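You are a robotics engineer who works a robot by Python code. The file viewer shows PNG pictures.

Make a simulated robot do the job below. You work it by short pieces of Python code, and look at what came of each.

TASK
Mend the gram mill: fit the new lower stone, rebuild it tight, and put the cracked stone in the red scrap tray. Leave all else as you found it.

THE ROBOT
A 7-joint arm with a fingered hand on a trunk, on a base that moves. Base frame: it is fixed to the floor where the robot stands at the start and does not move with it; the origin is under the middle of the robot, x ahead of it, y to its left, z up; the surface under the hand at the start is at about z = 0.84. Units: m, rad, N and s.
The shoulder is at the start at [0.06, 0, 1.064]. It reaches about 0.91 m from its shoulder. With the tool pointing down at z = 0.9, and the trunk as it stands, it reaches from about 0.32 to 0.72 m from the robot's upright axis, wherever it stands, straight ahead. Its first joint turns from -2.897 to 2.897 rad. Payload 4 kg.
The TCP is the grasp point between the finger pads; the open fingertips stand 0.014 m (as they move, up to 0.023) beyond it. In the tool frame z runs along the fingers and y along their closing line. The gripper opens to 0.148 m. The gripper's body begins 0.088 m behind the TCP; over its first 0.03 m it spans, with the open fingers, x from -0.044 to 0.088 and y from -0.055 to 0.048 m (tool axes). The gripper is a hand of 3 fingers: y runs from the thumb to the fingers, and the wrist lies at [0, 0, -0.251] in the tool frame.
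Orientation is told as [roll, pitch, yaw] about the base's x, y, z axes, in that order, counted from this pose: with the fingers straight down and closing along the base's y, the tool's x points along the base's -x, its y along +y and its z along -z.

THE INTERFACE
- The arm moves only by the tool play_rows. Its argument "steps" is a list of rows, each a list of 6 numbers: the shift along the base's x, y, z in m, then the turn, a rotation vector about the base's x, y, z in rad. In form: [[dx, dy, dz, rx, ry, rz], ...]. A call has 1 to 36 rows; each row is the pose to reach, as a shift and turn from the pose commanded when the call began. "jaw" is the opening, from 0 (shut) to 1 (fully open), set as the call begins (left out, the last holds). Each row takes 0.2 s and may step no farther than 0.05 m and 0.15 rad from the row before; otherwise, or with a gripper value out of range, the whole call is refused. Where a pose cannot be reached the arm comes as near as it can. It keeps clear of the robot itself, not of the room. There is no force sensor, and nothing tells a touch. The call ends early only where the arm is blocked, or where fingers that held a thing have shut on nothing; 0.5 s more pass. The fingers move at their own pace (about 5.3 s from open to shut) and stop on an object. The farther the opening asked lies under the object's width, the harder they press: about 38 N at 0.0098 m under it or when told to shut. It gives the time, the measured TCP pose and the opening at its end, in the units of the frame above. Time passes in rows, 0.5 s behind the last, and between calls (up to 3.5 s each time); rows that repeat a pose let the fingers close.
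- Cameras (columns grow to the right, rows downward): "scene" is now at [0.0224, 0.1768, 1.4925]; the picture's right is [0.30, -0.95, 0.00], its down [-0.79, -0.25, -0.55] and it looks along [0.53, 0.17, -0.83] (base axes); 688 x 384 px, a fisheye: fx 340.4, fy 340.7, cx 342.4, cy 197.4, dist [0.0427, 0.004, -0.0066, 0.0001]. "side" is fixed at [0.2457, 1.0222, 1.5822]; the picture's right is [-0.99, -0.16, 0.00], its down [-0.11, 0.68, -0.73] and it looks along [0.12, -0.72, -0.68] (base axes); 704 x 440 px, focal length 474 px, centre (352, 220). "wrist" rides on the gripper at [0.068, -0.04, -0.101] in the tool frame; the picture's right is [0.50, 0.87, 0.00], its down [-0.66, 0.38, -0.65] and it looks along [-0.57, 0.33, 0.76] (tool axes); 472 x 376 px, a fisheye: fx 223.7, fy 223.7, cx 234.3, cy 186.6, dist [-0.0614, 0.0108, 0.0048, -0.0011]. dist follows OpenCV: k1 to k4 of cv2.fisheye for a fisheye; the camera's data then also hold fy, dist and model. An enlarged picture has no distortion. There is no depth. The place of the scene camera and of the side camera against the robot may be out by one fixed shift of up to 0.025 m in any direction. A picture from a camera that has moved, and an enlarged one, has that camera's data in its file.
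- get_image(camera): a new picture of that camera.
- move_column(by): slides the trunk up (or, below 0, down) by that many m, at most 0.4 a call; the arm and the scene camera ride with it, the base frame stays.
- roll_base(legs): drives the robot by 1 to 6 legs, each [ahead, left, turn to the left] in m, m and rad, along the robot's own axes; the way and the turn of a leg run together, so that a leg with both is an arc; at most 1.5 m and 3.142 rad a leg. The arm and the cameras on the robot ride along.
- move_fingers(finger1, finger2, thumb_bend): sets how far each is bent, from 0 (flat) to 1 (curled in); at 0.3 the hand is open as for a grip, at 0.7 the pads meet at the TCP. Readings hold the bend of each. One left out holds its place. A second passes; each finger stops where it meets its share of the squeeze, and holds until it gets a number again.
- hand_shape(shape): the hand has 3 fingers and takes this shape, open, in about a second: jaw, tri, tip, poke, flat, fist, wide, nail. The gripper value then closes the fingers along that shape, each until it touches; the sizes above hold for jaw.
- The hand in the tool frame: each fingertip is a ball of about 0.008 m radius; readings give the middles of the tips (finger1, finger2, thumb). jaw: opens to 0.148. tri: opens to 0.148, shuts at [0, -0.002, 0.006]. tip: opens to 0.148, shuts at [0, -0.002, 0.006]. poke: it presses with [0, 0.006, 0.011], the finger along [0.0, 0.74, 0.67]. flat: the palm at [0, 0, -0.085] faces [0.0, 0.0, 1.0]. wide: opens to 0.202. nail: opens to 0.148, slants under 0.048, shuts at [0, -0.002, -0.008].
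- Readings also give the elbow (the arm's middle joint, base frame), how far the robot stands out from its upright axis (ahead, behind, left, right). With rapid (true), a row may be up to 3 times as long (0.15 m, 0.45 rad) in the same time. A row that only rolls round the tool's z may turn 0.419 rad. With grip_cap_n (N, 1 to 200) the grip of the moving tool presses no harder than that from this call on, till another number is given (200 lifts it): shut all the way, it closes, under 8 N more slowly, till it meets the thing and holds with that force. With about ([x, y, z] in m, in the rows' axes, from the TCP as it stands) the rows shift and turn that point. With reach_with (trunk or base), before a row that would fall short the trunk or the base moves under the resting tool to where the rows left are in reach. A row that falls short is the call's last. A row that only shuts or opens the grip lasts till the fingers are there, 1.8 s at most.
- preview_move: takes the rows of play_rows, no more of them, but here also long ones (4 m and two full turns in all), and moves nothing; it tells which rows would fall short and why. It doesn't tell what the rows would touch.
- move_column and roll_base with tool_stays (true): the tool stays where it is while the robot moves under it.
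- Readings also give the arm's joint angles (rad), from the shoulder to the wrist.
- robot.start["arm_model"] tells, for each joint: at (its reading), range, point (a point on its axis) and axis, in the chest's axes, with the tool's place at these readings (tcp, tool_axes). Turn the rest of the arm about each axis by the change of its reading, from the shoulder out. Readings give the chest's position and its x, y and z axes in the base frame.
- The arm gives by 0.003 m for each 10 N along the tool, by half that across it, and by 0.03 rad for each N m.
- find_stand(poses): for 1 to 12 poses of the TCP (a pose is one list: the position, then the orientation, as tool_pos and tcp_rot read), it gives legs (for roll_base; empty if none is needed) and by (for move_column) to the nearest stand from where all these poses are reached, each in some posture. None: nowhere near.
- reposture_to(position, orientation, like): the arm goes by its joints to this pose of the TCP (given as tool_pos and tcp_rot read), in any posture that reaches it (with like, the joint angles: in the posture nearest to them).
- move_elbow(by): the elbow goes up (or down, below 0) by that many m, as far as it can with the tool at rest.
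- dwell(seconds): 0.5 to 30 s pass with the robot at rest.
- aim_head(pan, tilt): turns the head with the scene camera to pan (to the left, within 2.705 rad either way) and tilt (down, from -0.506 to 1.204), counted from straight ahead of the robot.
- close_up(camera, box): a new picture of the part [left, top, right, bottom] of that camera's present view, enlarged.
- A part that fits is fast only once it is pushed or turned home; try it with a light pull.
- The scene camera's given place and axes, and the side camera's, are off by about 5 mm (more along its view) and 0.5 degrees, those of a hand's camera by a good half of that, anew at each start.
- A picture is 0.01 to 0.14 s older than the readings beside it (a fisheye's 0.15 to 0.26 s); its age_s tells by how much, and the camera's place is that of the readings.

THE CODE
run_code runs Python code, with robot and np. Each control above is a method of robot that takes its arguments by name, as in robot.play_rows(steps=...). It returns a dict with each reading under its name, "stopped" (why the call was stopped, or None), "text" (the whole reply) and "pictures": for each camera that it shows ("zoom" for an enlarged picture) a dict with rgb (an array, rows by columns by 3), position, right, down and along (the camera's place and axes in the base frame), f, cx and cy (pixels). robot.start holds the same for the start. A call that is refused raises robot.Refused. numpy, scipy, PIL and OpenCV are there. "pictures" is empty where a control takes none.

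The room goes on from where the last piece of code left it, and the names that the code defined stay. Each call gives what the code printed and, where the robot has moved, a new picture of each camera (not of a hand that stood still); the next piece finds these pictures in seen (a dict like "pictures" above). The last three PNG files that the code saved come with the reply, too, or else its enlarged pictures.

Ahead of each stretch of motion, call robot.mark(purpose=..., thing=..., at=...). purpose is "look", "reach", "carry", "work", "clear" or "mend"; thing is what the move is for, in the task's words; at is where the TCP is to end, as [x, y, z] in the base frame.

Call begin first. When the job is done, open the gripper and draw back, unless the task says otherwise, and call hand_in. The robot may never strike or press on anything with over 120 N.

Request:
begin()

```text
The code runs in /workdir/runs/start0.
time: 0.0
tool_pos: [0.2671, -0.212, 1.0668]
tcp_rot: [0.001, 0.0, -0.002]
gripper_width: 0.148
shape: jaw
bend: [0.3, 0.3, 0.3]
fingertips: [[0.071, 0.0402, 0.0056], [-0.0716, 0.0409, 0.0057], [0.0003, -0.0822, 0.0058]]
joint angles: [-0.155, -0.25, -0.815, 2.105, -0.192, 1.215, -2.147]
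elbow: [0.0071, -0.0353, 1.3972]
trunk travel left (down, up): [-0.499, 0.091]
robot x, y, heading: [0.0018, -0.0024, -0.002]
stands out: [0.35, 0.324, 0.342, 0.313]
chest position: [0.0009, 0.0002, 1.0639]
chest axes: [[1.0, 0.0, 0.0], [0.0, 1.0, 0.0], [0.0, 0.0, 1.0]]
head pan, tilt: [0.304, 0.984]
at 0 s; pictures: scene, wrist, side
```

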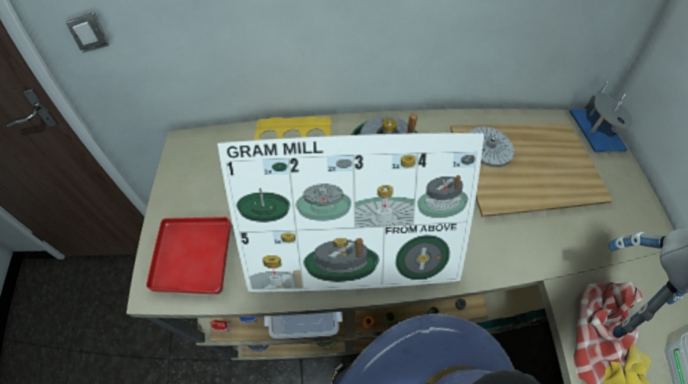

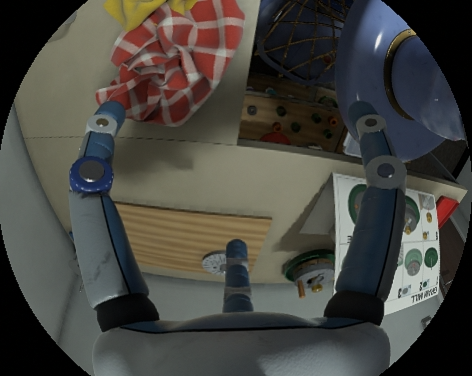

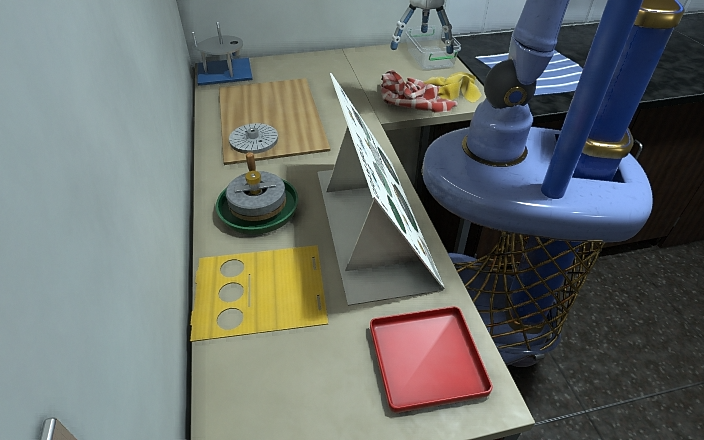

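```python
import json
from PIL import Image
print({k:v for k,v in robot.start.items() if k!='pictures'})
for k,p in robot.start['pictures'].items():
    print(k,{a:b for a,b in p.items() if a!='rgb'})
def cu(cam,box,name):
    r=robot.close_up(camera=cam,box=box)
    p=r['pictures']['zoom']
    Image.fromarray(p['rgb']).save(name)
    return p
z1=cu('scene',[210,120,360,230],'a.png')
z2=cu('scene',[340,120,490,230],'b.png')
z3=cu('scene',[230,210,480,300],'c.png')
print(z1['rgb'].shape,{a:b for a,b in z1.items() if a!='rgb'})
```

```text
{'stopped': None, 'text': 'time: 0.0\ntool_pos: [0.2671, -0.212, 1.0668]\ntcp_rot: [0.001, 0.0, -0.002]\ngripper_width: 0.148\nshape: jaw\nbend: [0.3, 0.3, 0.3]\nfingertips: [[0.071, 0.0402, 0.0056], [-0.0716, 0.0409, 0.0057], [0.0003, -0.0822, 0.0058]]\njoint angles: [-0.155, -0.25, -0.815, 2.105, -0.192, 1.215, -2.147]\nelbow: [0.0071, -0.0353, 1.3972]\ntrunk travel left (down, up): [-0.499, 0.091]\nrobot x, y, heading: [0.0018, -0.0024, -0.002]\nstands out: [0.35, 0.324, 0.342, 0.313]\nchest position: [0.0009, 0.0002, 1.0639]\nchest axes: [[1.0, 0.0, 0.0], [0.0, 1.0, 0.0], [0.0, 0.0, 1.0]]\nhead pan, tilt: [0.304, 0.984]', 'time': 0.0, 'tool_pos': [0.2671, -0.212, 1.0668], 'tcp_rot': [0.001, 0.0, -0.002], 'gripper_width': 0.148, 'shape': 'jaw', 'bend': [0.3, 0.3, 0.3], 'fingertips': [[0.071, 0.0402, 0.0056], [-0.0716, 0.0409, 0.0057], [0.0003, -0.0822, 0.0058]], 'joint angles': [-0.155, -0.25, -0.815, 2.105, -0.192, 1.215, -2.147], 'elbow': [0.0071, -0.0353, 1.3972], 'trunk travel left (down, up)': [-0.499, 0.091], 'robot x, y, heading': [0.0018, -0.0024, -0.002], 'stands out': [0.35, 0.324, 0.342, 0.313], 'chest position': [0.0009, 0.0002, 1.0639], 'chest axes': [[1.0, 0.0, 0.0], [0.0, 1.0, 0.0], [0.0, 0.0, 1.0]], 'head pan, tilt':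 [0.304, 0.984], 'arm_model': {'at': [-0.15481, -0.24923, -0.8142, 2.10574, -0.19251, 1.21492, -2.14658], 'range': [[-2.86234, 2.86234], [-1.46608, 2.05949], [-2.56563, 2.56563], [0.03491, 2.56563], [-2.86234, 2.86234], [-2.00713, 2.00713], [-3.00197, 3.00197]], 'point': [[0.06, 0.0, -0.1617], [0.06, 0.0, 0.0002], [0.0354, -0.0039, 0.0981], [0.0061, -0.0353, 0.3326], [0.0941, -0.1008, 0.3301], [0.267, -0.2131, 0.2535], [0.267, -0.2131, 0.1835]], 'axis': [[0.0, 0.0, -1.0], [-0.1542, 0.988, 0.0], [-0.2437, -0.038, 0.9691], [0.5904, 0.7869, 0.1793], [0.7862, -0.5105, -0.3484], [0.5446, 0.8387, 0.0], [-0.0001, 0.0, -1.0]], 'slides': [False, False, False, False, False, False, False], 'tcp': [0.267, -0.2131, 0.0028], 'tool_axes': [[-1.0, 0.0001, 0.0001], [0.0001, 1.0, 0.0], [-0.0001, 0.0, -1.0]]}}
scene {'position': array([0.0224, 0.1768, 1.4925]), 'right': array([ 0.2985, -0.9544,  0.    ]), 'down': array([-0.7948, -0.2486, -0.5536]), 'along': array([ 0.5284,  0.1652, -0.8328]), 'f': 340.4, 'cx': 342.4, 'cy': 197.4, 'fy': 340.7, 'dist': array([ 0.0427,  0.004 , -0.0066,  0.0001]), 'model': 'fisheye', 'age_s': 0.211}
wrist {'position': array([ 0.1975, -0.2541,  1.1664]), 'right': array([-0.4986,  0.8669,  0.001 ]), 'down': array([0.6565, 0.3768, 0.6535]), 'along': array([ 0.5661,  0.3265, -0.757 ]), 'f': 223.7, 'cx': 234.3, 'cy': 186.6, 'fy': 223.7, 'dist': array([-0.0614,  0.0108,  0.0048, -0.0011]), 'model': 'fisheye', 'age_s': 0.224}
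side {'position': array([0.2457, 1.0222, 1.5822]), 'right': array([-0.9868, -0.1621,  0.    ]), 'down': array([-0.1109,  0.675 , -0.7294]), 'along': array([ 0.1183, -0.7198, -0.6841]), 'f': 474.3, 'cx': 352.0, 'cy': 220.0, 'age_s': 0.061}
(688, 688, 3) {'position': array([0.0224, 0.1768, 1.4925]), 'right': array([ 0.2985, -0.9544,  0.    ]), 'down': array([-0.7948, -0.2486, -0.5536]), 'along': array([ 0.5284,  0.1652, -0.8328]), 'f': 1476.5, 'cx': 610.0, 'cy': 448.1, 'age_s': 0.211}
at 0 s; pictures: a.png, b.png, c.png
```

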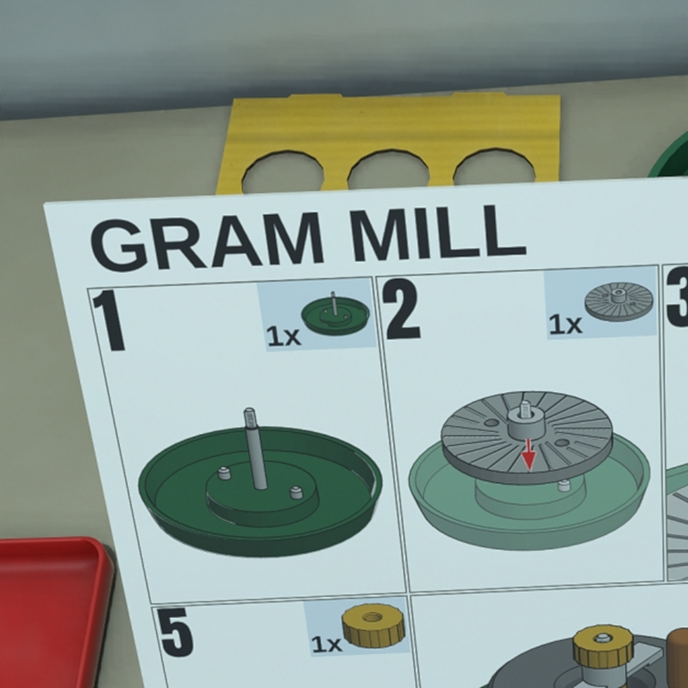

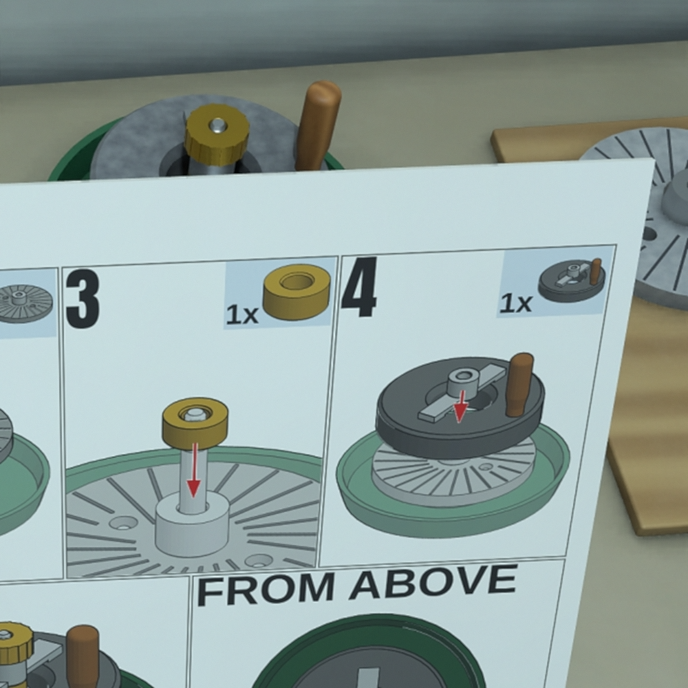

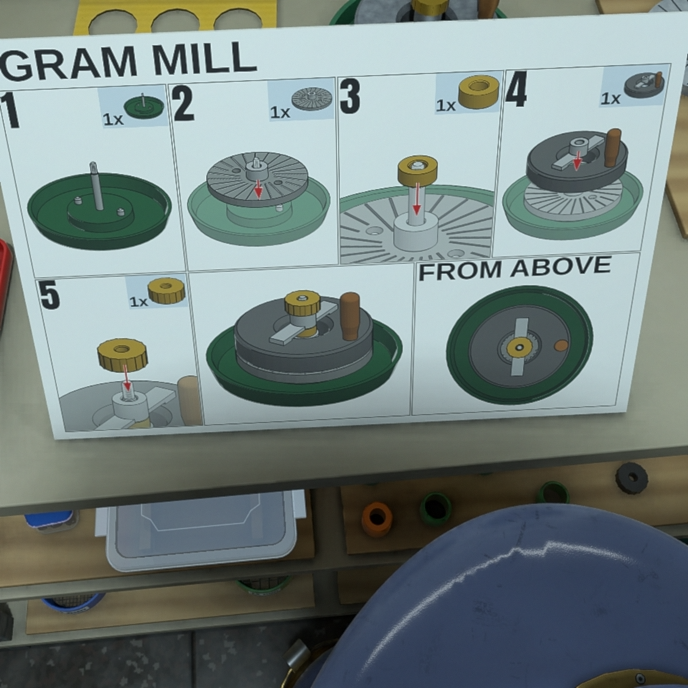

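```python
s_mill=cu('side',[205,140,310,245],'a.png')
s_new=cu('side',[218,103,288,173],'b.png')
z3=cu('scene',[235,220,385,300],'c.png')
print(s_mill['rgb'].shape,{a:b for a,b in s_mill.items() if a!='rgb'})
```

```text
(440, 704, 3) {'position': array([0.2457, 1.0222, 1.5822]), 'right': array([-0.9868, -0.1621,  0.    ]), 'down': array([-0.1109,  0.675 , -0.7294]), 'along': array([ 0.1183, -0.7198, -0.6841]), 'f': 1987.7, 'cx': 748.0, 'cy': 335.2, 'age_s': 0.061}
at 0 s; pictures: a.png, b.png, c.png
```

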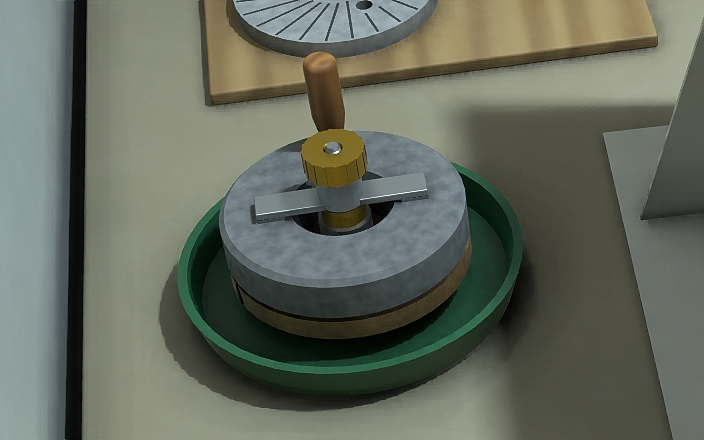

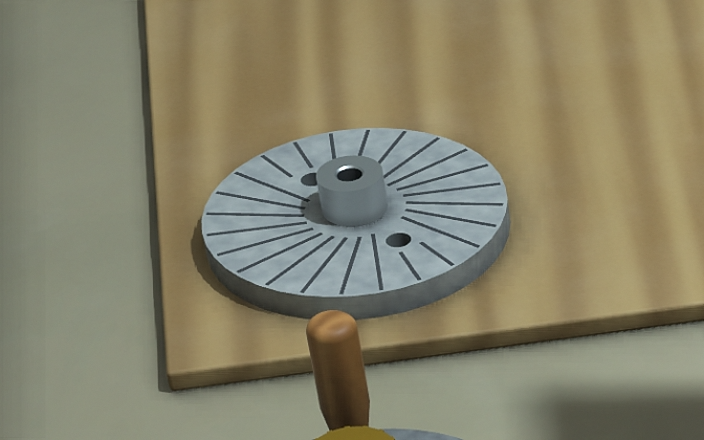

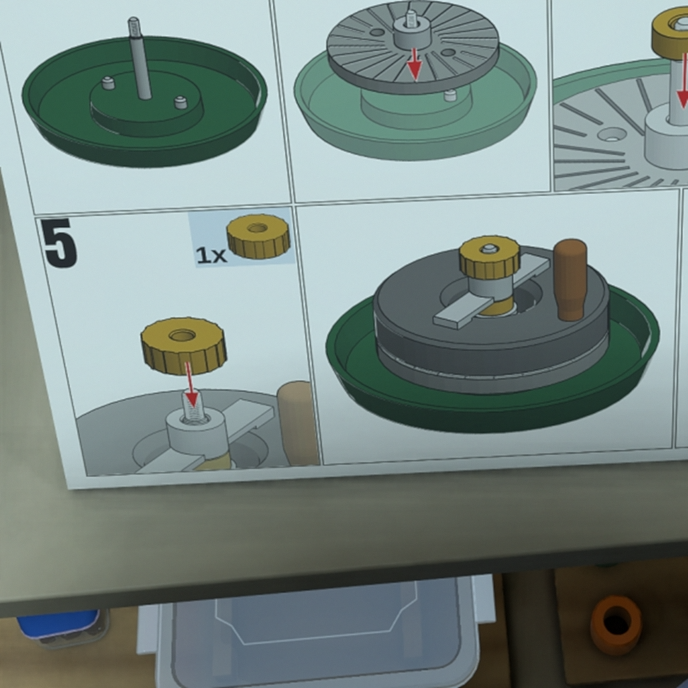

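```python
import cv2
from scipy.spatial.transform import Rotation as Rot
from scipy.optimize import least_squares
def Rcam(p): return np.array([p['right'],p['down'],p['along']],float)
def ray(p,u,v):
    fy=p.get('fy',p['f'])
    if p.get('model')=='fisheye':
        K=np.array([[p['f'],0,p['cx']],[0,fy,p['cy']],[0,0,1.]])
        xd=(u-p['cx'])/p['f']; yd=(v-p['cy'])/fy
        td=np.hypot(xd,yd); th=td; k=p['dist']
        for _ in range(30):
            f=th*(1+k[0]*th**2+k[1]*th**4+k[2]*th**6+k[3]*th**8)-td
            df=1+3*k[0]*th**2+5*k[1]*th**4+7*k[2]*th**6+9*k[3]*th**8
            th-=f/df
        d=np.array([np.sin(th)*xd/max(td,1e-9),np.sin(th)*yd/max(td,1e-9),np.cos(th)])
    else:
        d=np.array([(u-p['cx'])/p['f'],(v-p['cy'])/fy,1.]); d/=np.linalg.norm(d)
    return np.array(p['position'],float), Rcam(p).T@d
def proj(p,X):
    X=np.atleast_2d(np.array(X,float))
    c=(X-np.array(p['position']))@Rcam(p).T
    fy=p.get('fy',p['f'])
    if p.get('model')=='fisheye':
        r=np.hypot(c[:,0],c[:,1]); th=np.arctan2(r,c[:,2]); k=p['dist']
        td=th*(1+k[0]*th**2+k[1]*th**4+k[2]*th**6+k[3]*th**8)
        s=td/np.maximum(r,1e-9)
        return np.c_[p['cx']+p['f']*c[:,0]*s,p['cy']+fy*c[:,1]*s]
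    return np.c_[p['cx']+p['f']*c[:,0]/c[:,2],p['cy']+fy*c[:,1]/c[:,2]]
def onz(p,u,v,z):
    o,d=ray(p,u,v); return o+d*(z-o[2])/d[2]
def tri(*obs):
    A=np.zeros((3,3));b=np.zeros(3);rs=[]
    for p,u,v in obs:
        o,d=ray(p,u,v); M=np.eye(3)-np.outer(d,d); A+=M;b+=M@o; rs.append((o,d,M))
    X=np.linalg.solve(A,b)
    return X,[float(np.linalg.norm(M@(X-o))) for o,d,M in rs]
np.set_printoptions(precision=4,suppress=True)
c_mill=cu('scene',[360,100,430,150],'a.png')
c_new=cu('scene',[455,110,525,180],'b.png')
s_mill2=cu('side',[215,150,295,200],'c.png')
for p in (c_mill,c_new,s_mill2): print({a:b for a,b in p.items() if a!='rgb'})
```

```text
{'position': array([0.0224, 0.1768, 1.4925]), 'right': array([ 0.2985, -0.9544,  0.    ]), 'down': array([-0.7948, -0.2486, -0.5536]), 'along': array([ 0.5284,  0.1652, -0.8328]), 'f': 2566.5, 'cx': -67.8, 'cy': 906.9, 'age_s': 0.211}
{'position': array([0.0224, 0.1768, 1.4925]), 'right': array([ 0.2985, -0.9544,  0.    ]), 'down': array([-0.7948, -0.2486, -0.5536]), 'along': array([ 0.5284,  0.1652, -0.8328]), 'f': 2566.5, 'cx': -863.0, 'cy': 779.0, 'age_s': 0.211}
{'position': array([0.2457, 1.0222, 1.5822]), 'right': array([-0.9868, -0.1621,  0.    ]), 'down': array([-0.1109,  0.675 , -0.7294]), 'along': array([ 0.1183, -0.7198, -0.6841]), 'f': 4174.2, 'cx': 1205.6, 'cy': 616.0, 'age_s': 0.061}
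at 0 s; pictures: a.png, b.png, c.png
```

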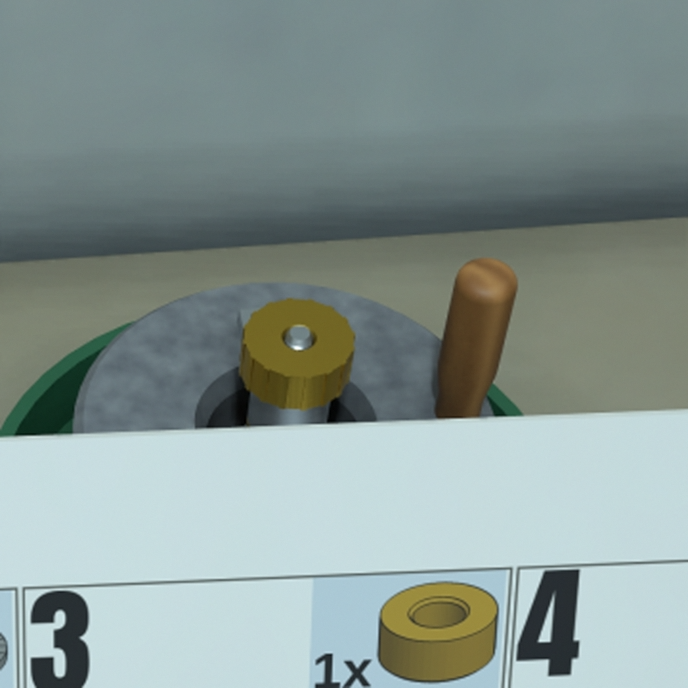

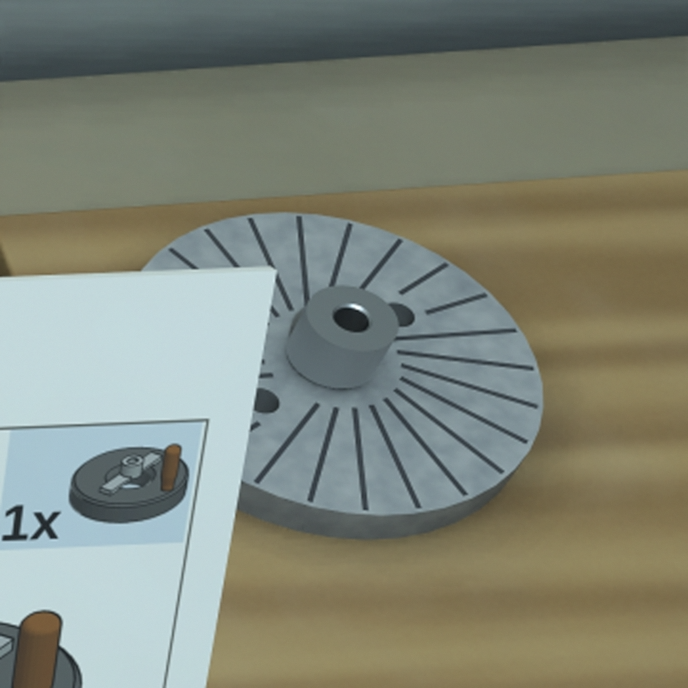

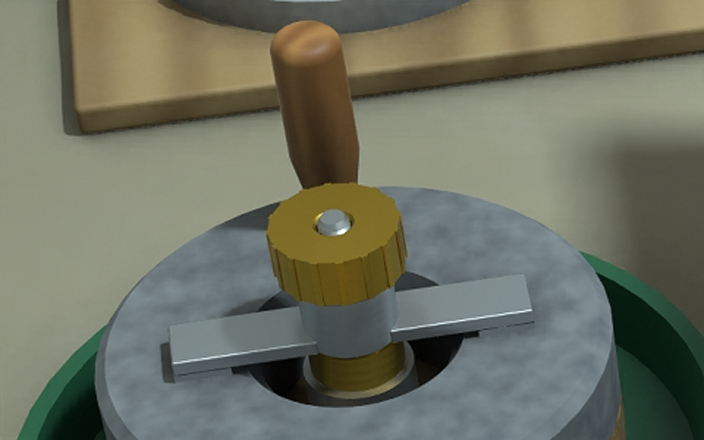

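```python
S0=robot.start['pictures']['scene']; D0=robot.start['pictures']['side']; W0=robot.start['pictures']['wrist']
print('spindle top',tri((c_mill,298,333),(s_mill2,333,217)))
print('nut top',tri((c_mill,298,338),(s_mill2,334,223)))
print('handle top',tri((c_mill,487,278),(s_mill2,305,38)))
print('new hub top',tri((c_new,351,318),(s_new,349,173.5)))
print('hole near',tri((c_new,264,401),(s_new,398.5,239.5)))
print('hole far',tri((c_new,400,315),(s_new,312,179)))
print('card TL',tri((S0,218,143),(D0,374,196)))
print('card TR',tri((S0,483,133.5),(D0,331,73)))
print('card BL',tri((S0,247,292),(D0,445,288)))
for nm,(u,v) in dict(cardBR=(463,282),tableFL=(128,315),tableBL=(168,131),tableCorner=(543,281),trayA=(161,218),trayB=(231,217),trayC=(221,293),trayD=(146,291),boardA=(451,126),boardB=(569,124),boardC=(612,201),boardD=(482,215)).items():
    print(nm,onz(S0,u,v,0.84))
for nm,(u,v) in dict(trayA=(369,320),trayB=(460,306),trayC=(493,391),trayD=(390,410),baseA=(318,171),baseB=(348,304),baseC=(445,289),yA=(200,257),yB=(317,246),yC=(328,323),yD=(191,340),boardA=(224,163),boardB=(329,151),boardC=(306,79),boardD=(219,86),wall1=(191,400),wall2=(194,100)).items():
    print(nm,onz(D0,u,v,0.84))
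w1=cu('wrist',[190,230,340,310],'a.png')
s3=cu('side',[180,230,340,350],'b.png')
s4=cu('side',[180,10,340,110],'c.png')
```

```text
spindle top (array([0.5956, 0.2424, 0.946 ]), [0.002662337813040165, 0.00266233781304023])
nut top (array([0.5958, 0.2422, 0.9439]), [0.002659999224307914, 0.002659999224307854])
handle top (array([0.6169, 0.1923, 0.9628]), [0.002740563469248535, 0.0027405634692485464])
new hub top (array([ 0.6926, -0.0226,  0.8827]), [0.003559339957415939, 0.0035593399574161606])
hole near (array([ 0.6671, -0.0037,  0.8641]), [0.0034288155191239647, 0.003428815519124187])
hole far (array([ 0.7196, -0.0443,  0.8637]), [0.003782803158551209, 0.0037828031585515234])
card TL (array([0.3025, 0.4702, 1.1132]), [0.0002242425678350769, 0.00022424256783509712])
card TR (array([0.4502, 0.0699, 1.1113]), [0.0027138214995266864, 0.0027138214995266817])
card BL (array([0.1594, 0.4167, 0.852 ]), [0.0020460895414680046, 0.0020460895414680072])
cardBR [0.3102 0.0048 0.84  ]
tableFL [0.0117 0.6537 0.84  ]
tableBL [0.5069 0.866  0.84  ]
tableCorner [ 0.3573 -0.1824  0.84  ]
trayA [0.2492 0.7054 0.84  ]
trayB [0.309  0.5334 0.84  ]
trayC [0.1386 0.4731 0.84  ]
trayD [0.0771 0.6398 0.84  ]
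boardA [0.7576 0.0866 0.84  ]
boardB [ 0.9268 -0.308   0.84  ]
boardC [ 0.6507 -0.4196  0.84  ]
boardD [ 0.4867 -0.02    0.84  ]
trayA [0.2984 0.5055 0.84  ]
trayB [0.1307 0.4455 0.84  ]
trayC [0.0772 0.6111 0.84  ]
trayD [0.2418 0.6707 0.84  ]
baseA [0.4901 0.0737 0.84  ]
baseB [0.3433 0.4757 0.84  ]
baseC [0.1599 0.4085 0.84  ]
yA [0.6723 0.406  0.84  ]
yB [0.4354 0.3346 0.84  ]
yC [0.3727 0.5245 0.84  ]
yD [0.609  0.6001 0.84  ]
boardA [0.7409 0.08   0.84  ]
boardB [ 0.4798 -0.0181  0.84  ]
boardC [ 0.638  -0.4149  0.84  ]
boardD [ 0.9077 -0.3209  0.84  ]
wall1 [0.5633 0.7066 0.84  ]
wall2 [ 0.9515 -0.2207  0.84  ]
at 0 s; pictures: a.png, b.png, c.png
```

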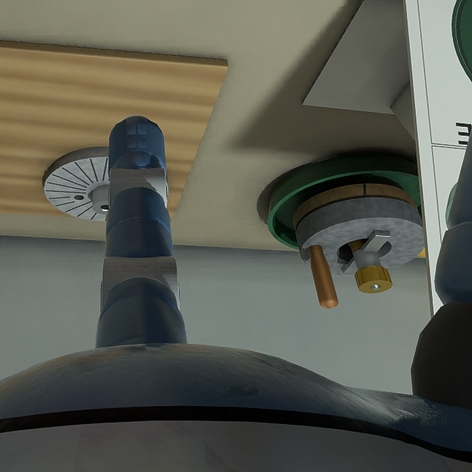

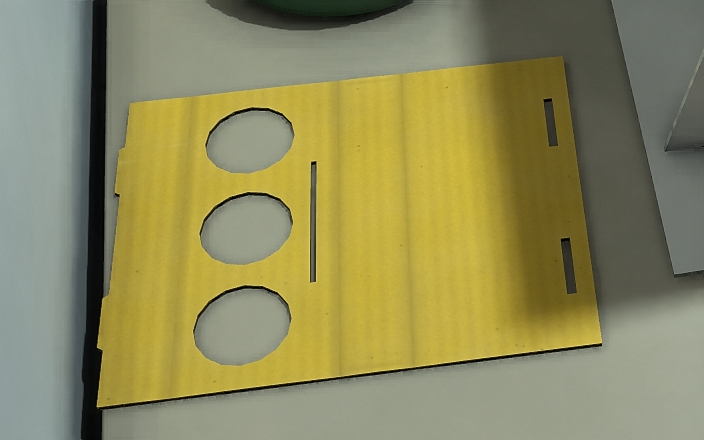

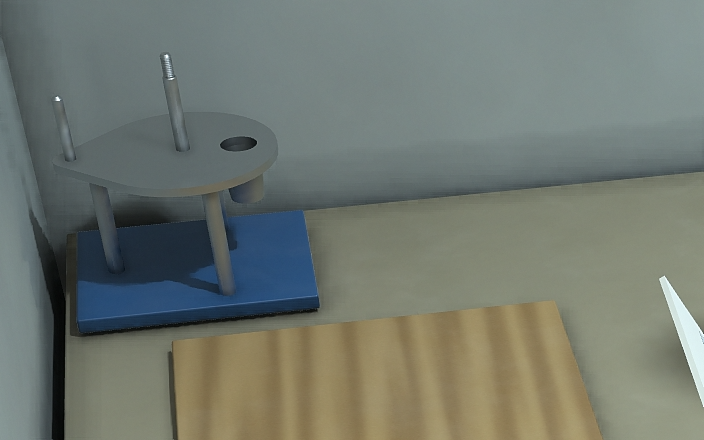

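```python
h1=cu('side',[370,0,490,75],'a.png')
h2=cu('scene',[588,215,688,345],'b.png')
h3=cu('side',[400,0,704,400],'c.png')
r=robot.preview_move(steps=[[0.2,0.2,0.1,0,0,0],[0.33,0.454,0.0,0,0,0],[0.33,0.454,-0.19,0,0,0]])
print(r['text'])
print(robot.find_stand(poses=[[0.596,0.242,0.88,0,0,0],[0.693,-0.023,0.865,0,0,0],[0.693,-0.023,1.0,0,0,0],[0.19,0.57,0.86,0,0,0],[0.596,0.242,1.18,0,0,0],[0.19,0.57,1.18,0,0,0]])['text'])
print([a for a in dir(robot) if not a.startswith('_')])
```

```text
every row is in reach
fingertips at the last pose, as now bent (base frame): [[0.526, 0.282, 0.871], [0.668, 0.282, 0.871], [0.597, 0.159, 0.871]]
legs: None
by: None
['Refused', 'start']
at 0 s; pictures: scene, wrist, side, a.png, b.png, c.png
```

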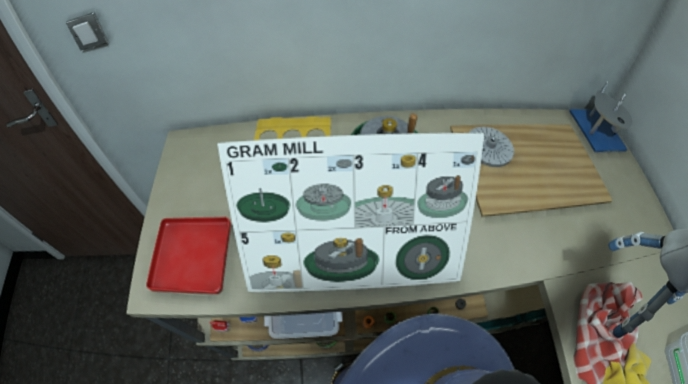

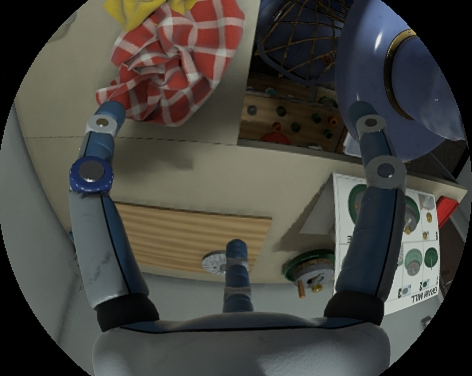

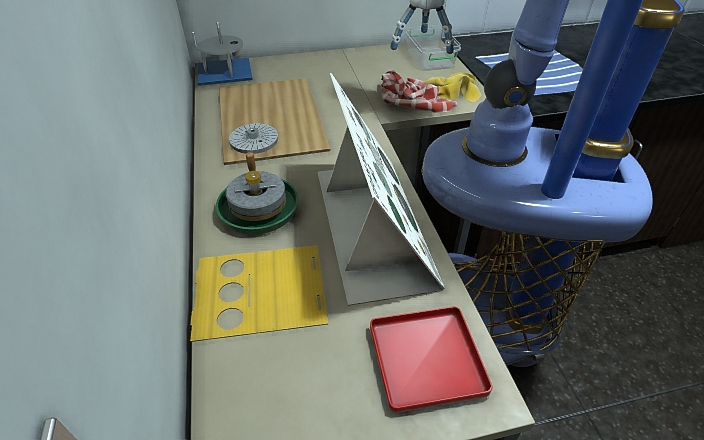

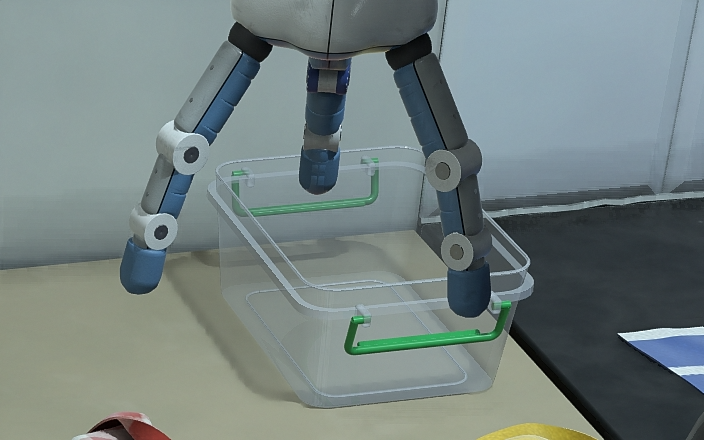

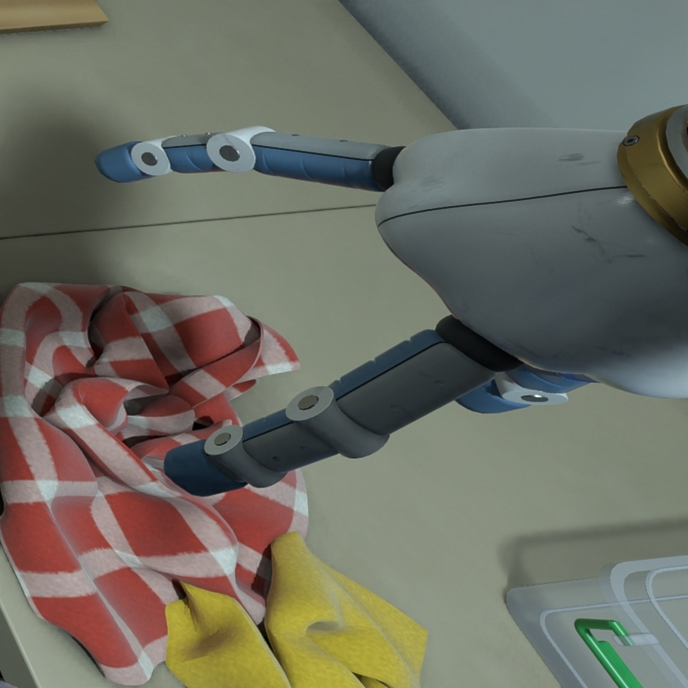

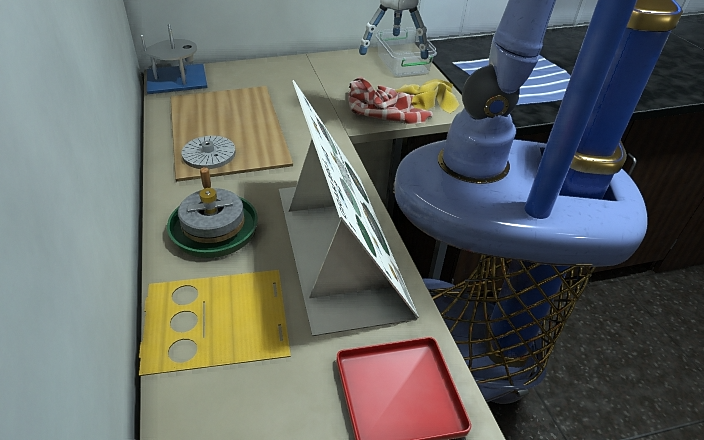

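```python
R0=np.diag([-1.,1,-1])
def Rtool(rot): return Rot.from_euler('xyz',rot).as_matrix()@R0
def tips(r): return np.array(r['tool_pos'])+np.array(r['fingertips'])@Rtool(r['tcp_rot']).T
T=tips(robot.start); print(T)
print('side pred',proj(h1,T)); print('scene pred',proj(h2,T)); print('wrist pred',proj(W0,T))
for nm,a,b in [('f2 tip',(141,273),(116,164)),('f1 tip',(469,296),(190,466)),('f2 dip',(161,231),(151,158)),('f2 pip',(191,154),(230,153))]:
    print(nm,tri((h1,*a),(h2,*b)))
def fitcirc(p,pts,z):
    P=np.array([onz(p,u,v,z) for u,v in pts])[:,:2]
    A=np.c_[2*P,np.ones(len(P))]; s=np.linalg.lstsq(A,(P**2).sum(1),rcond=None)[0]
    r=np.sqrt(s[2]+s[0]**2+s[1]**2); return s[:2],r,np.abs(np.linalg.norm(P-s[:2],axis=1)-r).max()
def circ_on_axis(p,pts,xy):
    f=lambda z: fitcirc(p,pts,z[0])[0]-xy
    z=least_squares(f,[0.9]).x[0]; return z,fitcirc(p,pts,z)
ax=onz(s_mill2,334,223,0.944)[:2]; print(ax)
print('nut top',circ_on_axis(s_mill2,[(267,232),(334,183),(402,218),(338,264),(290,257),(385,249),(285,199)],ax))
print('upper top',circ_on_axis(s_mill,[(224,215),(345,280),(463,195),(360,132),(260,262),(430,250),(270,150),(430,149)],ax))
print('pan rim',circ_on_axis(s_mill,[(178,275),(350,376),(523,245),(230,352),(470,333),(480,177),(205,215)],ax))
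print('upper bottom',circ_on_axis(s_mill,[(232,277),(280,308),(340,318),(400,305),(450,271),(469,232)],ax))
print('lower bottom',circ_on_axis(s_mill,[(238,302),(280,329),(345,339),(400,327),(450,294),(470,258)],ax))
ax2=onz(s_new,349,173.5,0.8827)[:2]
print('new top',circ_on_axis(s_new,[(202,222),(340,295),(507,195),(370,128),(250,277),(450,268),(260,155),(470,152)],ax2))
print('new hub',circ_on_axis(s_new,[(316,175),(349,192),(383,173),(349,155),(325,187),(374,186)],ax2))
print('new bottom',circ_on_axis(s_new,[(208,258),(250,299),(300,315),(400,310),(460,283),(508,228)],ax2))
```

```text
[[ 0.1962 -0.1717  1.0612]
 [ 0.3388 -0.1712  1.0611]
 [ 0.2666 -0.2942  1.0609]]
side pred [[451.9173 323.8095]
 [124.9263 301.845 ]
 [304.8647 203.1078]]
scene pred [[108.9267 429.7495]
 [ 49.3389 148.2453]
 [369.6582 357.4926]]
wrist pred [[360.8722 118.9054]
 [235.7895 250.5661]
 [111.54   118.1633]]
f2 tip (array([ 0.3358, -0.2   ,  1.0633]), [0.001530819345585572, 0.0015308193455856013])
f1 tip (array([ 0.1899, -0.202 ,  1.0613]), [0.0006570634319333999, 0.0006570634319334562])
f2 dip (array([ 0.3284, -0.1983,  1.0842]), [0.0022497636520720774, 0.002249763652072043])
f2 pip (array([ 0.3179, -0.2038,  1.1164]), [0.002116522011409987, 0.0021165220114099307])
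[0.5929 0.245 ]
nut top (np.float64(0.9439474172303844), (array([0.5926, 0.2448]), np.float64(0.016752071053640093), np.float64(0.0005702163559517213)))
upper top (np.float64(0.9075030914766983), (array([0.5924, 0.2447]), np.float64(0.06285769741146957), np.float64(0.0025982857115785657)))
pan rim (np.float64(0.8695595866701228), (array([0.5929, 0.245 ]), np.float64(0.09364735523642187), np.float64(0.001239362601040933)))
upper bottom (np.float64(0.8839558813276692), (array([0.5931, 0.2451]), np.float64(0.06527261460103437), np.float64(0.001336088140383801)))
lower bottom (np.float64(0.869058640951346), (array([0.5938, 0.2454]), np.float64(0.06544364927087604), np.float64(0.0009181259596299784)))
new top (np.float64(0.8649911540501904), (array([ 0.6885, -0.0182]), np.float64(0.06469762421364018), np.float64(0.0015045760101622535)))
new hub (np.float64(0.8826913924594076), (array([ 0.688 , -0.0184]), np.float64(0.014560021786317415), np.float64(0.0006645970918033716)))
new bottom (np.float64(0.8539240210872924), (array([ 0.6889, -0.0181]), np.float64(0.06482729711209911), np.float64(0.0011198761881731217)))
at 0 s; pictures: none, as the robot has not moved
```

```python
print(proj(w1,[[0.5958,0.2422,0.944],[0.600,0.272,0.943],[0.600,0.267,0.943],[0.596,0.267,0.943]]), 'seen (375,286)')
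print(proj(w1,[[0.6926,-0.0226,0.8827],[0.697,0.004,0.882]]), 'seen (106,209)')
AM=robot.start['arm_model']
q0=np.array(AM['at']); Pts=np.array(AM['point']); Axs=np.array(AM['axis']); Axs/=np.linalg.norm(Axs,axis=1)[:,None]
rng=np.array(AM['range'])
def fk(q,chest):
    Rm=np.eye(3); t=np.zeros(3); out=[]
    for i in range(7):
        out.append(Rm@Pts[i]+t)
        Ri=Rot.from_rotvec(Axs[i]*(q[i]-q0[i])).as_matrix()
        t=t+Rm@(Pts[i]-Ri@Pts[i]); Rm=Rm@Ri
    tcp=Rm@np.array(AM['tcp'])+t
    return np.array(out)+chest,tcp+chest,Rm@np.array(AM['tool_axes']).T
def ik(pos,yaw,chest,qs,q3=None):
    Rt=Rtool([0,0,yaw])
    def f(q):
        J,t,Rm=fk(q,chest)
        e=np.r_[(t-pos)*10,Rot.from_matrix(Rm@Rt.T).as_rotvec()*3,(q-qs)*0.01]
        if q3 is not None: e=np.r_[e,(q[2]-q3)]
        return e
    s=least_squares(f,np.clip(qs,rng[:,0]+1e-3,rng[:,1]-1e-3),bounds=(rng[:,0],rng[:,1])); return s.x,np.linalg.norm(s.fun[:3])/10
OFF=np.array([0.003,0.027,0])
cTL=np.array([0.3025,0.4702,1.113])+OFF; cTR=np.array([0.4502,0.0699,1.112])+OFF
def segd(a,b,c,d):
    A=a+(b-a)*np.linspace(0,1,60)[:,None]; B=c+(d-c)*np.linspace(0,1,80)[:,None]
    return np.linalg.norm(A[:,None]-B[None],axis=2).min()
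for cz in (1.064,1.15):
  for z in (0.94,0.885):
    for q3 in (0,-0.3,-0.6,-0.9):
        ch=np.array([0,0,cz])
        q,e=ik(np.array([0.6,0.27,z]),0,ch,np.array([-0.4,0.9,q3,1.0,0,1.2,-2.]),q3)
        J,t,_=fk(q,ch)
        print(cz,z,q3,q.round(2),round(e,4),'elbow',J[3].round(3),'clear',round(segd(J[3],J[5],cTL,cTR),3))
print(np.linalg.norm(Pts[3]-Pts[1]),np.linalg.norm(Pts[5]-Pts[3]))
```

```text
[[365.1429 288.418 ]
 [383.3982 294.691 ]
 [379.8108 293.7194]
 [382.8065 292.3496]] seen (375,286)
[[ 84.0207 204.9498]
 [105.182  212.5152]] seen (106,209)
1.064 0.94 0 [-0.46  0.88 -0.    0.98  0.    1.28 -1.11] 0.0 elbow [0.314 0.127 1.249] clear 0.113
1.064 0.94 -0.3 [-0.6   0.9  -0.3   0.98  0.24  1.29 -1.23] 0.0 elbow [0.301 0.153 1.246] clear 0.111
1.064 0.94 -0.6 [-0.73  0.95 -0.6   0.98  0.49  1.33 -1.34] 0.0 elbow [0.29  0.18  1.235] clear 0.105
1.064 0.94 -0.9 [-0.84  1.04 -0.9   0.98  0.75  1.41 -1.45] 0.0 elbow [0.282 0.206 1.216] clear 0.094
1.064 0.885 0 [-0.46  0.94 -0.    1.05  0.    1.15 -1.11] 0.0 elbow [0.322 0.131 1.233] clear 0.082
1.064 0.885 -0.3 [-0.61  0.96 -0.3   1.05  0.27  1.17 -1.24] 0.0 elbow [0.308 0.16  1.229] clear 0.079
1.064 0.885 -0.6 [-0.75  1.01 -0.6   1.05  0.53  1.22 -1.37] 0.0 elbow [0.295 0.19  1.217] clear 0.072
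1.064 0.885 -0.9 [-0.86  1.11 -0.9   1.05  0.81  1.31 -1.49] 0.0 elbow [0.284 0.217 1.195] clear 0.06
1.15 0.94 0 [-0.46  0.98 -0.    1.07  0.    1.09 -1.11] 0.0 elbow [0.328 0.134 1.307] clear 0.144
1.15 0.94 -0.3 [-0.61  1.   -0.3   1.07  0.28  1.11 -1.25] 0.0 elbow [0.313 0.165 1.303] clear 0.142
1.15 0.94 -0.6 [-0.75  1.06 -0.6   1.07  0.56  1.17 -1.39] 0.0 elbow [0.299 0.195 1.29 ] clear 0.135
1.15 0.94 -0.9 [-0.87  1.15 -0.9   1.07  0.85  1.26 -1.51] 0.0 elbow [0.287 0.223 1.266] clear 0.123
1.15 0.885 0 [-0.46  1.07 -0.    1.08  0.    1.   -1.11] 0.0 elbow [0.339 0.14  1.281] clear 0.11
1.15 0.885 -0.3 [-0.61  1.09 -0.3   1.08  0.31  1.02 -1.27] 0.0 elbow [0.323 0.172 1.276] clear 0.106
1.15 0.885 -0.6 [-0.75  1.15 -0.6   1.08  0.62  1.08 -1.42] 0.0 elbow [0.307 0.203 1.261] clear 0.098
1.15 0.885 -0.9 [-0.87  1.25 -0.9   1.08  0.93  1.19 -1.54] 0.0 elbow [0.293 0.231 1.235] clear 0.084
0.3385868573940814 0.3254818888970629
at 0 s; pictures: none, as the robot has not moved
```

```python
print({a:b for a,b in seen['wrist'].items() if a!='rgb'})
LOG=[]
CMD=dict(pos=np.array([0.267,-0.213,1.0668]),yaw=0.0)
def brief(r):
    print('t',r['time'],'stop',r['stopped'],'pos',r['tool_pos'],'rot',r['tcp_rot'],'w',r['gripper_width'],'bend',r['bend'])
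    print('  cmd',CMD['pos'],round(CMD['yaw'],4),'q',r['joint angles'],'elbow',r['elbow'],'chest',r['chest position'])
    print('  tips',r['fingertips'])
robot.mark(purpose='reach',thing='brass nut of the gram mill',at=[0.599,0.268,0.947])
r=robot.move_column(by=0.085)
CMD['pos']=CMD['pos']+[0,0,0.085]
brief(r); print(r['text']); last=r
```

```text
{'position': array([ 0.1975, -0.2541,  1.1664]), 'right': array([-0.4986,  0.8669,  0.001 ]), 'down': array([0.6565, 0.3768, 0.6535]), 'along': array([ 0.5661,  0.3265, -0.757 ]), 'f': 223.7, 'cx': 234.3, 'cy': 186.6, 'fy': 223.7, 'dist': array([-0.0614,  0.0108,  0.0048, -0.0011]), 'model': 'fisheye', 'age_s': 0.224}
t 1.6 stop None pos [0.2658, -0.2129, 1.1508] rot [0.001, 0.0, -0.002] w 0.148 bend [0.3, 0.3, 0.3]
  cmd [ 0.267  -0.213   1.1518] 0.0 q [-0.154, -0.248, -0.813, 2.107, -0.192, 1.213, -2.149] elbow [0.0061, -0.0334, 1.4801] chest [-0.0004, -0.0005, 1.1491]
  tips [[0.071, 0.0402, 0.0056], [-0.0716, 0.0409, 0.0057], [0.0003, -0.0822, 0.0058]]
time: 1.6
tool_pos: [0.2658, -0.2129, 1.1508]
tcp_rot: [0.001, 0.0, -0.002]
gripper_width: 0.148
shape: jaw
bend: [0.3, 0.3, 0.3]
fingertips: [[0.071, 0.0402, 0.0056], [-0.0716, 0.0409, 0.0057], [0.0003, -0.0822, 0.0058]]
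joint angles: [-0.154, -0.248, -0.813, 2.107, -0.192, 1.213, -2.149]
elbow: [0.0061, -0.0334, 1.4801]
trunk travel left (down, up): [-0.584, 0.006]
robot x, y, heading: [0.0018, -0.0024, -0.002]
stands out: [0.349, 0.324, 0.342, 0.313]
chest position: [-0.0004, -0.0005, 1.1491]
chest axes: [[1.0, 0.0, 0.0001], [0.0, 1.0, 0.0], [-0.0001, 0.0, 1.0]]
head pan, tilt: [0.304, 0.984]
at 2 s; pictures: scene, wrist, side
```

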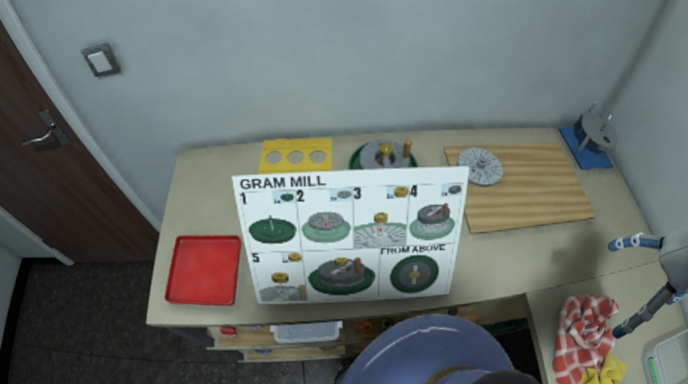

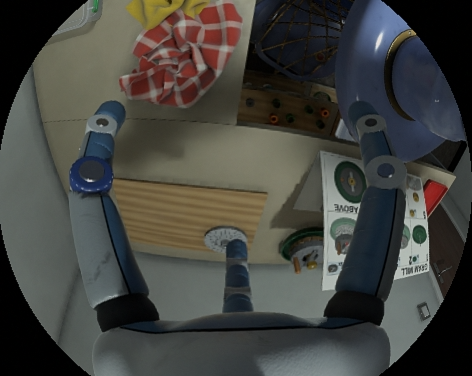

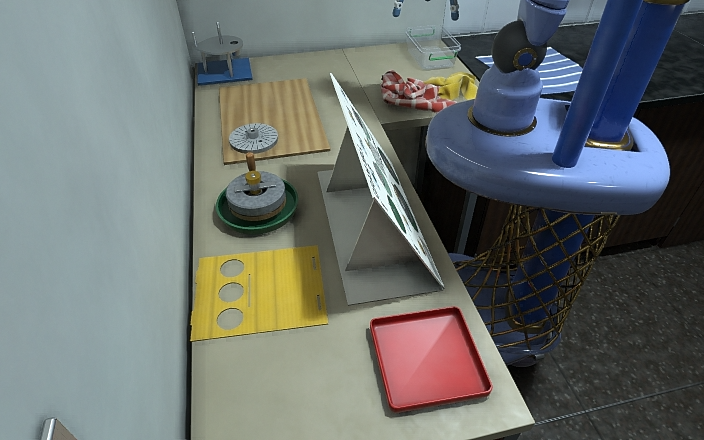

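```python
from scipy.interpolate import CubicSpline, PchipInterpolator
c_mill1=cu('scene',[345,120,425,190],'a.png')
c_new1=cu('scene',[450,135,512,197],'b.png')
print({a:b for a,b in c_mill1.items() if a!='rgb'})
def bez(P,n=400):
    P=np.array(P,float); t=np.linspace(0,1,n)[:,None,None]
    Q=np.repeat(P[None],n,0)
    while Q.shape[1]>1: Q=(1-t)*Q[:,:-1]+t*Q[:,1:]
    return Q[:,0]
def rounded(P,rad):
    P=[np.array(p,float) for p in P]; out=[P[0][None]]; cur=P[0]
    if np.isscalar(rad): rad=[rad]*(len(P)-2)
    for i in range(1,len(P)-1):
        a,b,c=P[i-1],P[i],P[i+1]
        la,lc=np.linalg.norm(a-b),np.linalg.norm(c-b)
        s=b+(a-b)/la*min(rad[i-1],la*(1 if i==1 else .5)); e=b+(c-b)/lc*min(rad[i-1],lc*(1 if i==len(P)-2 else .5))
        out+= [bez([cur,s],50),bez([s,b,e],50)]; cur=e
    out.append(bez([cur,P[-1]],50)); return np.vstack(out)
def sample(C,yaw1=None,step=0.035,rstep=0.145,yr=(0,1),nmin=2,ramp=0.25):
    yaw0=CMD['yaw']; yaw1=yaw0 if yaw1 is None else yaw1
    s=np.r_[0,np.cumsum(np.linalg.norm(np.diff(C,axis=0),axis=1)+1e-12)]
    for n in range(nmin,200):
        t=(np.arange(n)+.5)/n
        v=np.minimum(1,np.minimum(t,1-t)/ramp+0.15); u=np.cumsum(v)/v.sum()
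        P=np.array([np.interp(u*s[-1],s,C[:,k]) for k in range(3)]).T
        tt=np.arange(1,n+1)/n
        Y=yaw0+(yaw1-yaw0)*np.clip((tt-yr[0])/(yr[1]-yr[0]),0,1)
        if np.linalg.norm(np.diff(np.vstack([C[0],P]),axis=0),axis=1).max()<=step and np.abs(np.diff(np.r_[yaw0,Y])).max()<=rstep: break
    return np.c_[P,Y]
def rows_of(W): return [[*(w[:3]-CMD['pos']).tolist(),0.,0.,float(w[3]-CMD['yaw'])] for w in np.array(W,float)]
def check(W,held=0.0):
    q=np.array(last['joint angles']); ch=np.array(last['chest position']); m1=m2=9; em=0
    for w in W:
        q,e=ik(w[:3],w[3],ch,q); J,t,_=fk(q,ch); em=max(em,e)
        m1=min(m1,segd(J[3],J[5],cTL,cTR)); m2=min(m2,segd(t-[0,0,0.02+held],J[5],cTL,cTR))
    print('rows',len(W),'forearm axis to card',round(m1,3),'tool axis to card',round(m2,3),'ik err',round(em,4),'q end',q.round(2))
def play(W,show=True,**kw):
    global last
    W=np.array(W,float)
    for i in range(0,len(W),36):
        Wi=W[i:i+36]
        r=robot.play_rows(steps=rows_of(Wi),**kw); kw={}
        CMD['pos']=Wi[-1,:3].copy(); CMD['yaw']=float(Wi[-1,3]); last=r
        LOG.append((CMD['pos'].copy(),CMD['yaw'],r))
        if r['stopped']:
            print(r['text']); raise RuntimeError('stopped: '+str(r['stopped']))
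    if show: brief(r)
    return r
C=bez([CMD['pos'],[0.56,-0.17,1.15],[0.66,0.0,1.08],[0.615,0.20,1.025]])
W=sample(C,yaw1=np.radians(-157),step=0.045)
check(W); print(W)
print(robot.preview_move(steps=rows_of(W))['text'])
```

```text
{'position': array([0.0223, 0.1768, 1.5774]), 'right': array([ 0.2985, -0.9544,  0.0001]), 'down': array([-0.7948, -0.2486, -0.5536]), 'along': array([ 0.5284,  0.1652, -0.8328]), 'f': 2566.5, 'cx': 12.5, 'cy': 673.0, 'age_s': 0.2}
rows 19 forearm axis to card 0.187 tool axis to card 0.172 ik err 0.0 q end [-0.74  0.98 -0.85  1.08  0.69  1.35  1.17]
[[ 0.2773 -0.2114  1.1517 -0.1442]
 [ 0.2962 -0.2082  1.1514 -0.2884]
 [ 0.3233 -0.2027  1.1505 -0.4327]
 [ 0.3585 -0.1938  1.1487 -0.5769]
 [ 0.3974 -0.1814  1.1456 -0.7211]
 [ 0.4352 -0.1662  1.1413 -0.8653]
 [ 0.4713 -0.1477  1.1356 -1.0095]
 [ 0.5052 -0.1258  1.1286 -1.1538]
 [ 0.5361 -0.1002  1.1201 -1.298 ]
 [ 0.5632 -0.0711  1.1103 -1.4422]
 [ 0.5858 -0.0388  1.0994 -1.5864]
 [ 0.6034 -0.0037  1.0876 -1.7306]
 [ 0.6158  0.0334  1.0754 -1.8749]
 [ 0.6229  0.0718  1.0631 -2.0191]
 [ 0.6253  0.1108  1.0509 -2.1633]
 [ 0.6237  0.1456  1.0405 -2.3075]
 [ 0.6204  0.172   1.0328 -2.4517]
 [ 0.6171  0.1901  1.0277 -2.5959]
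 [ 0.615   0.2     1.025  -2.7402]]
every row is in reach
fingertips at the last pose, as now bent (base frame): [[0.696, 0.19, 1.019], [0.566, 0.134, 1.019], [0.583, 0.275, 1.019]]
at 2 s; pictures: scene, wrist, side, a.png, b.png
```

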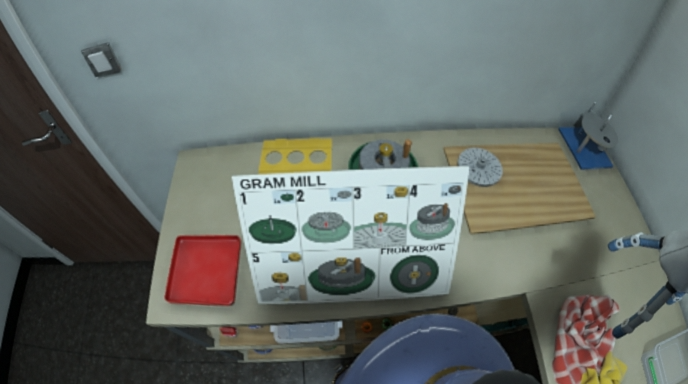

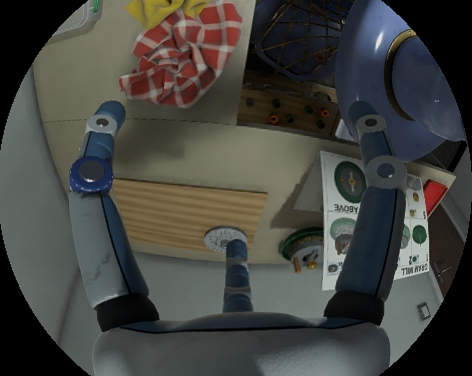

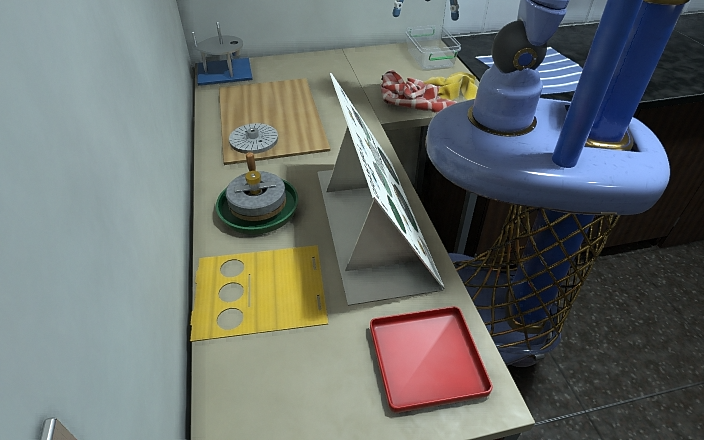

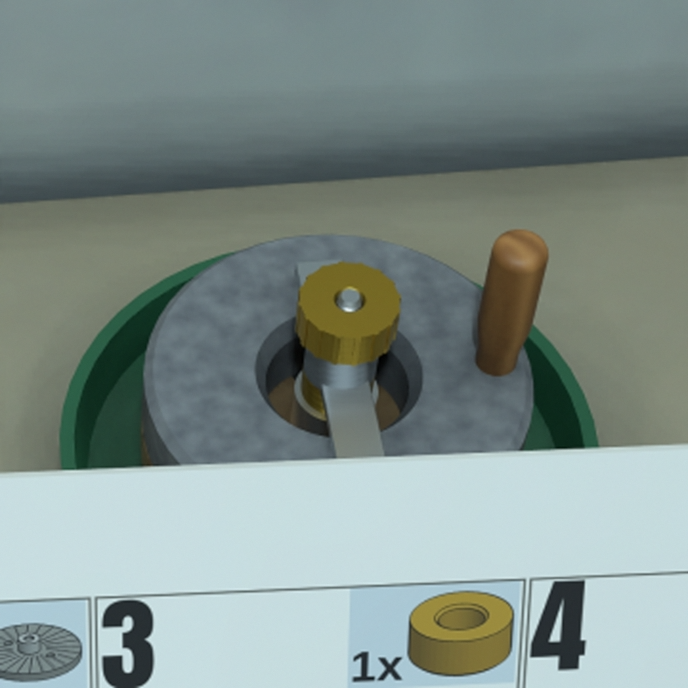

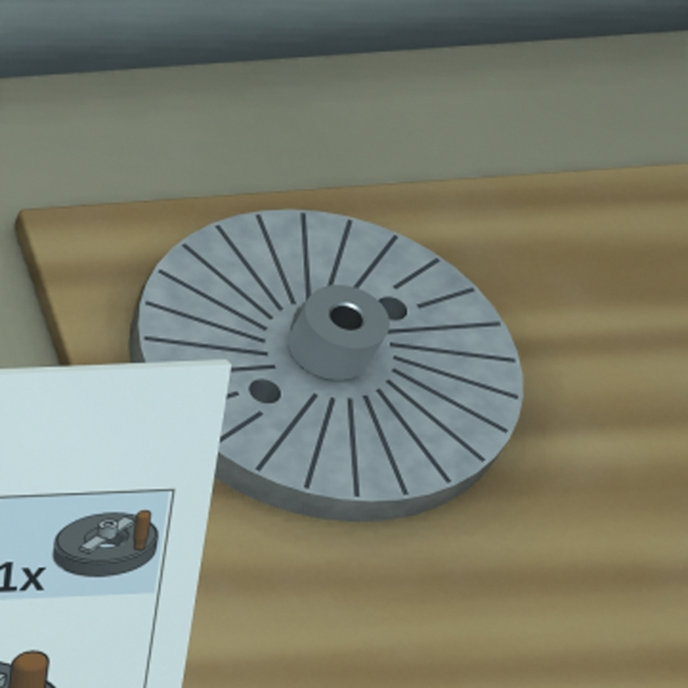

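```python
rA=play(W,jaw=0.33)
A_side=cu('side',[185,85,310,200],'a.png')
A_scene=cu('scene',[365,75,455,165],'b.png')
A_wrist=cu('wrist',[136,40,336,240],'c.png')
print({a:b for a,b in A_wrist.items() if a!='rgb'})
```

```text
t 5.9 stop None pos [0.6159, 0.2005, 1.0248] rot [0.002, -0.003, -2.743] w 0.0499 bend [0.57, 0.57, 0.56]
  cmd [0.615 0.2   1.025] -2.7402 q [-0.745, 0.976, -0.852, 1.077, 0.691, 1.354, 1.173] elbow [0.2944, 0.1791, 1.3211] chest [0.0001, -0.0004, 1.1493]
  tips [[0.029, 0.0161, 0.0062], [-0.0287, 0.0154, 0.0063], [-0.0002, -0.0317, 0.0048]]
{'position': array([0.6637, 0.2635, 1.1251]), 'right': array([ 0.7965, -0.6046,  0.0024]), 'down': array([-0.4577, -0.6005,  0.6557]), 'along': array([-0.395 , -0.5234, -0.7551]), 'f': 388.8, 'cx': 230.8, 'cy': 357.6, 'age_s': 0.212}
at 6 s; pictures: scene, wrist, side, a.png, b.png, c.png
```

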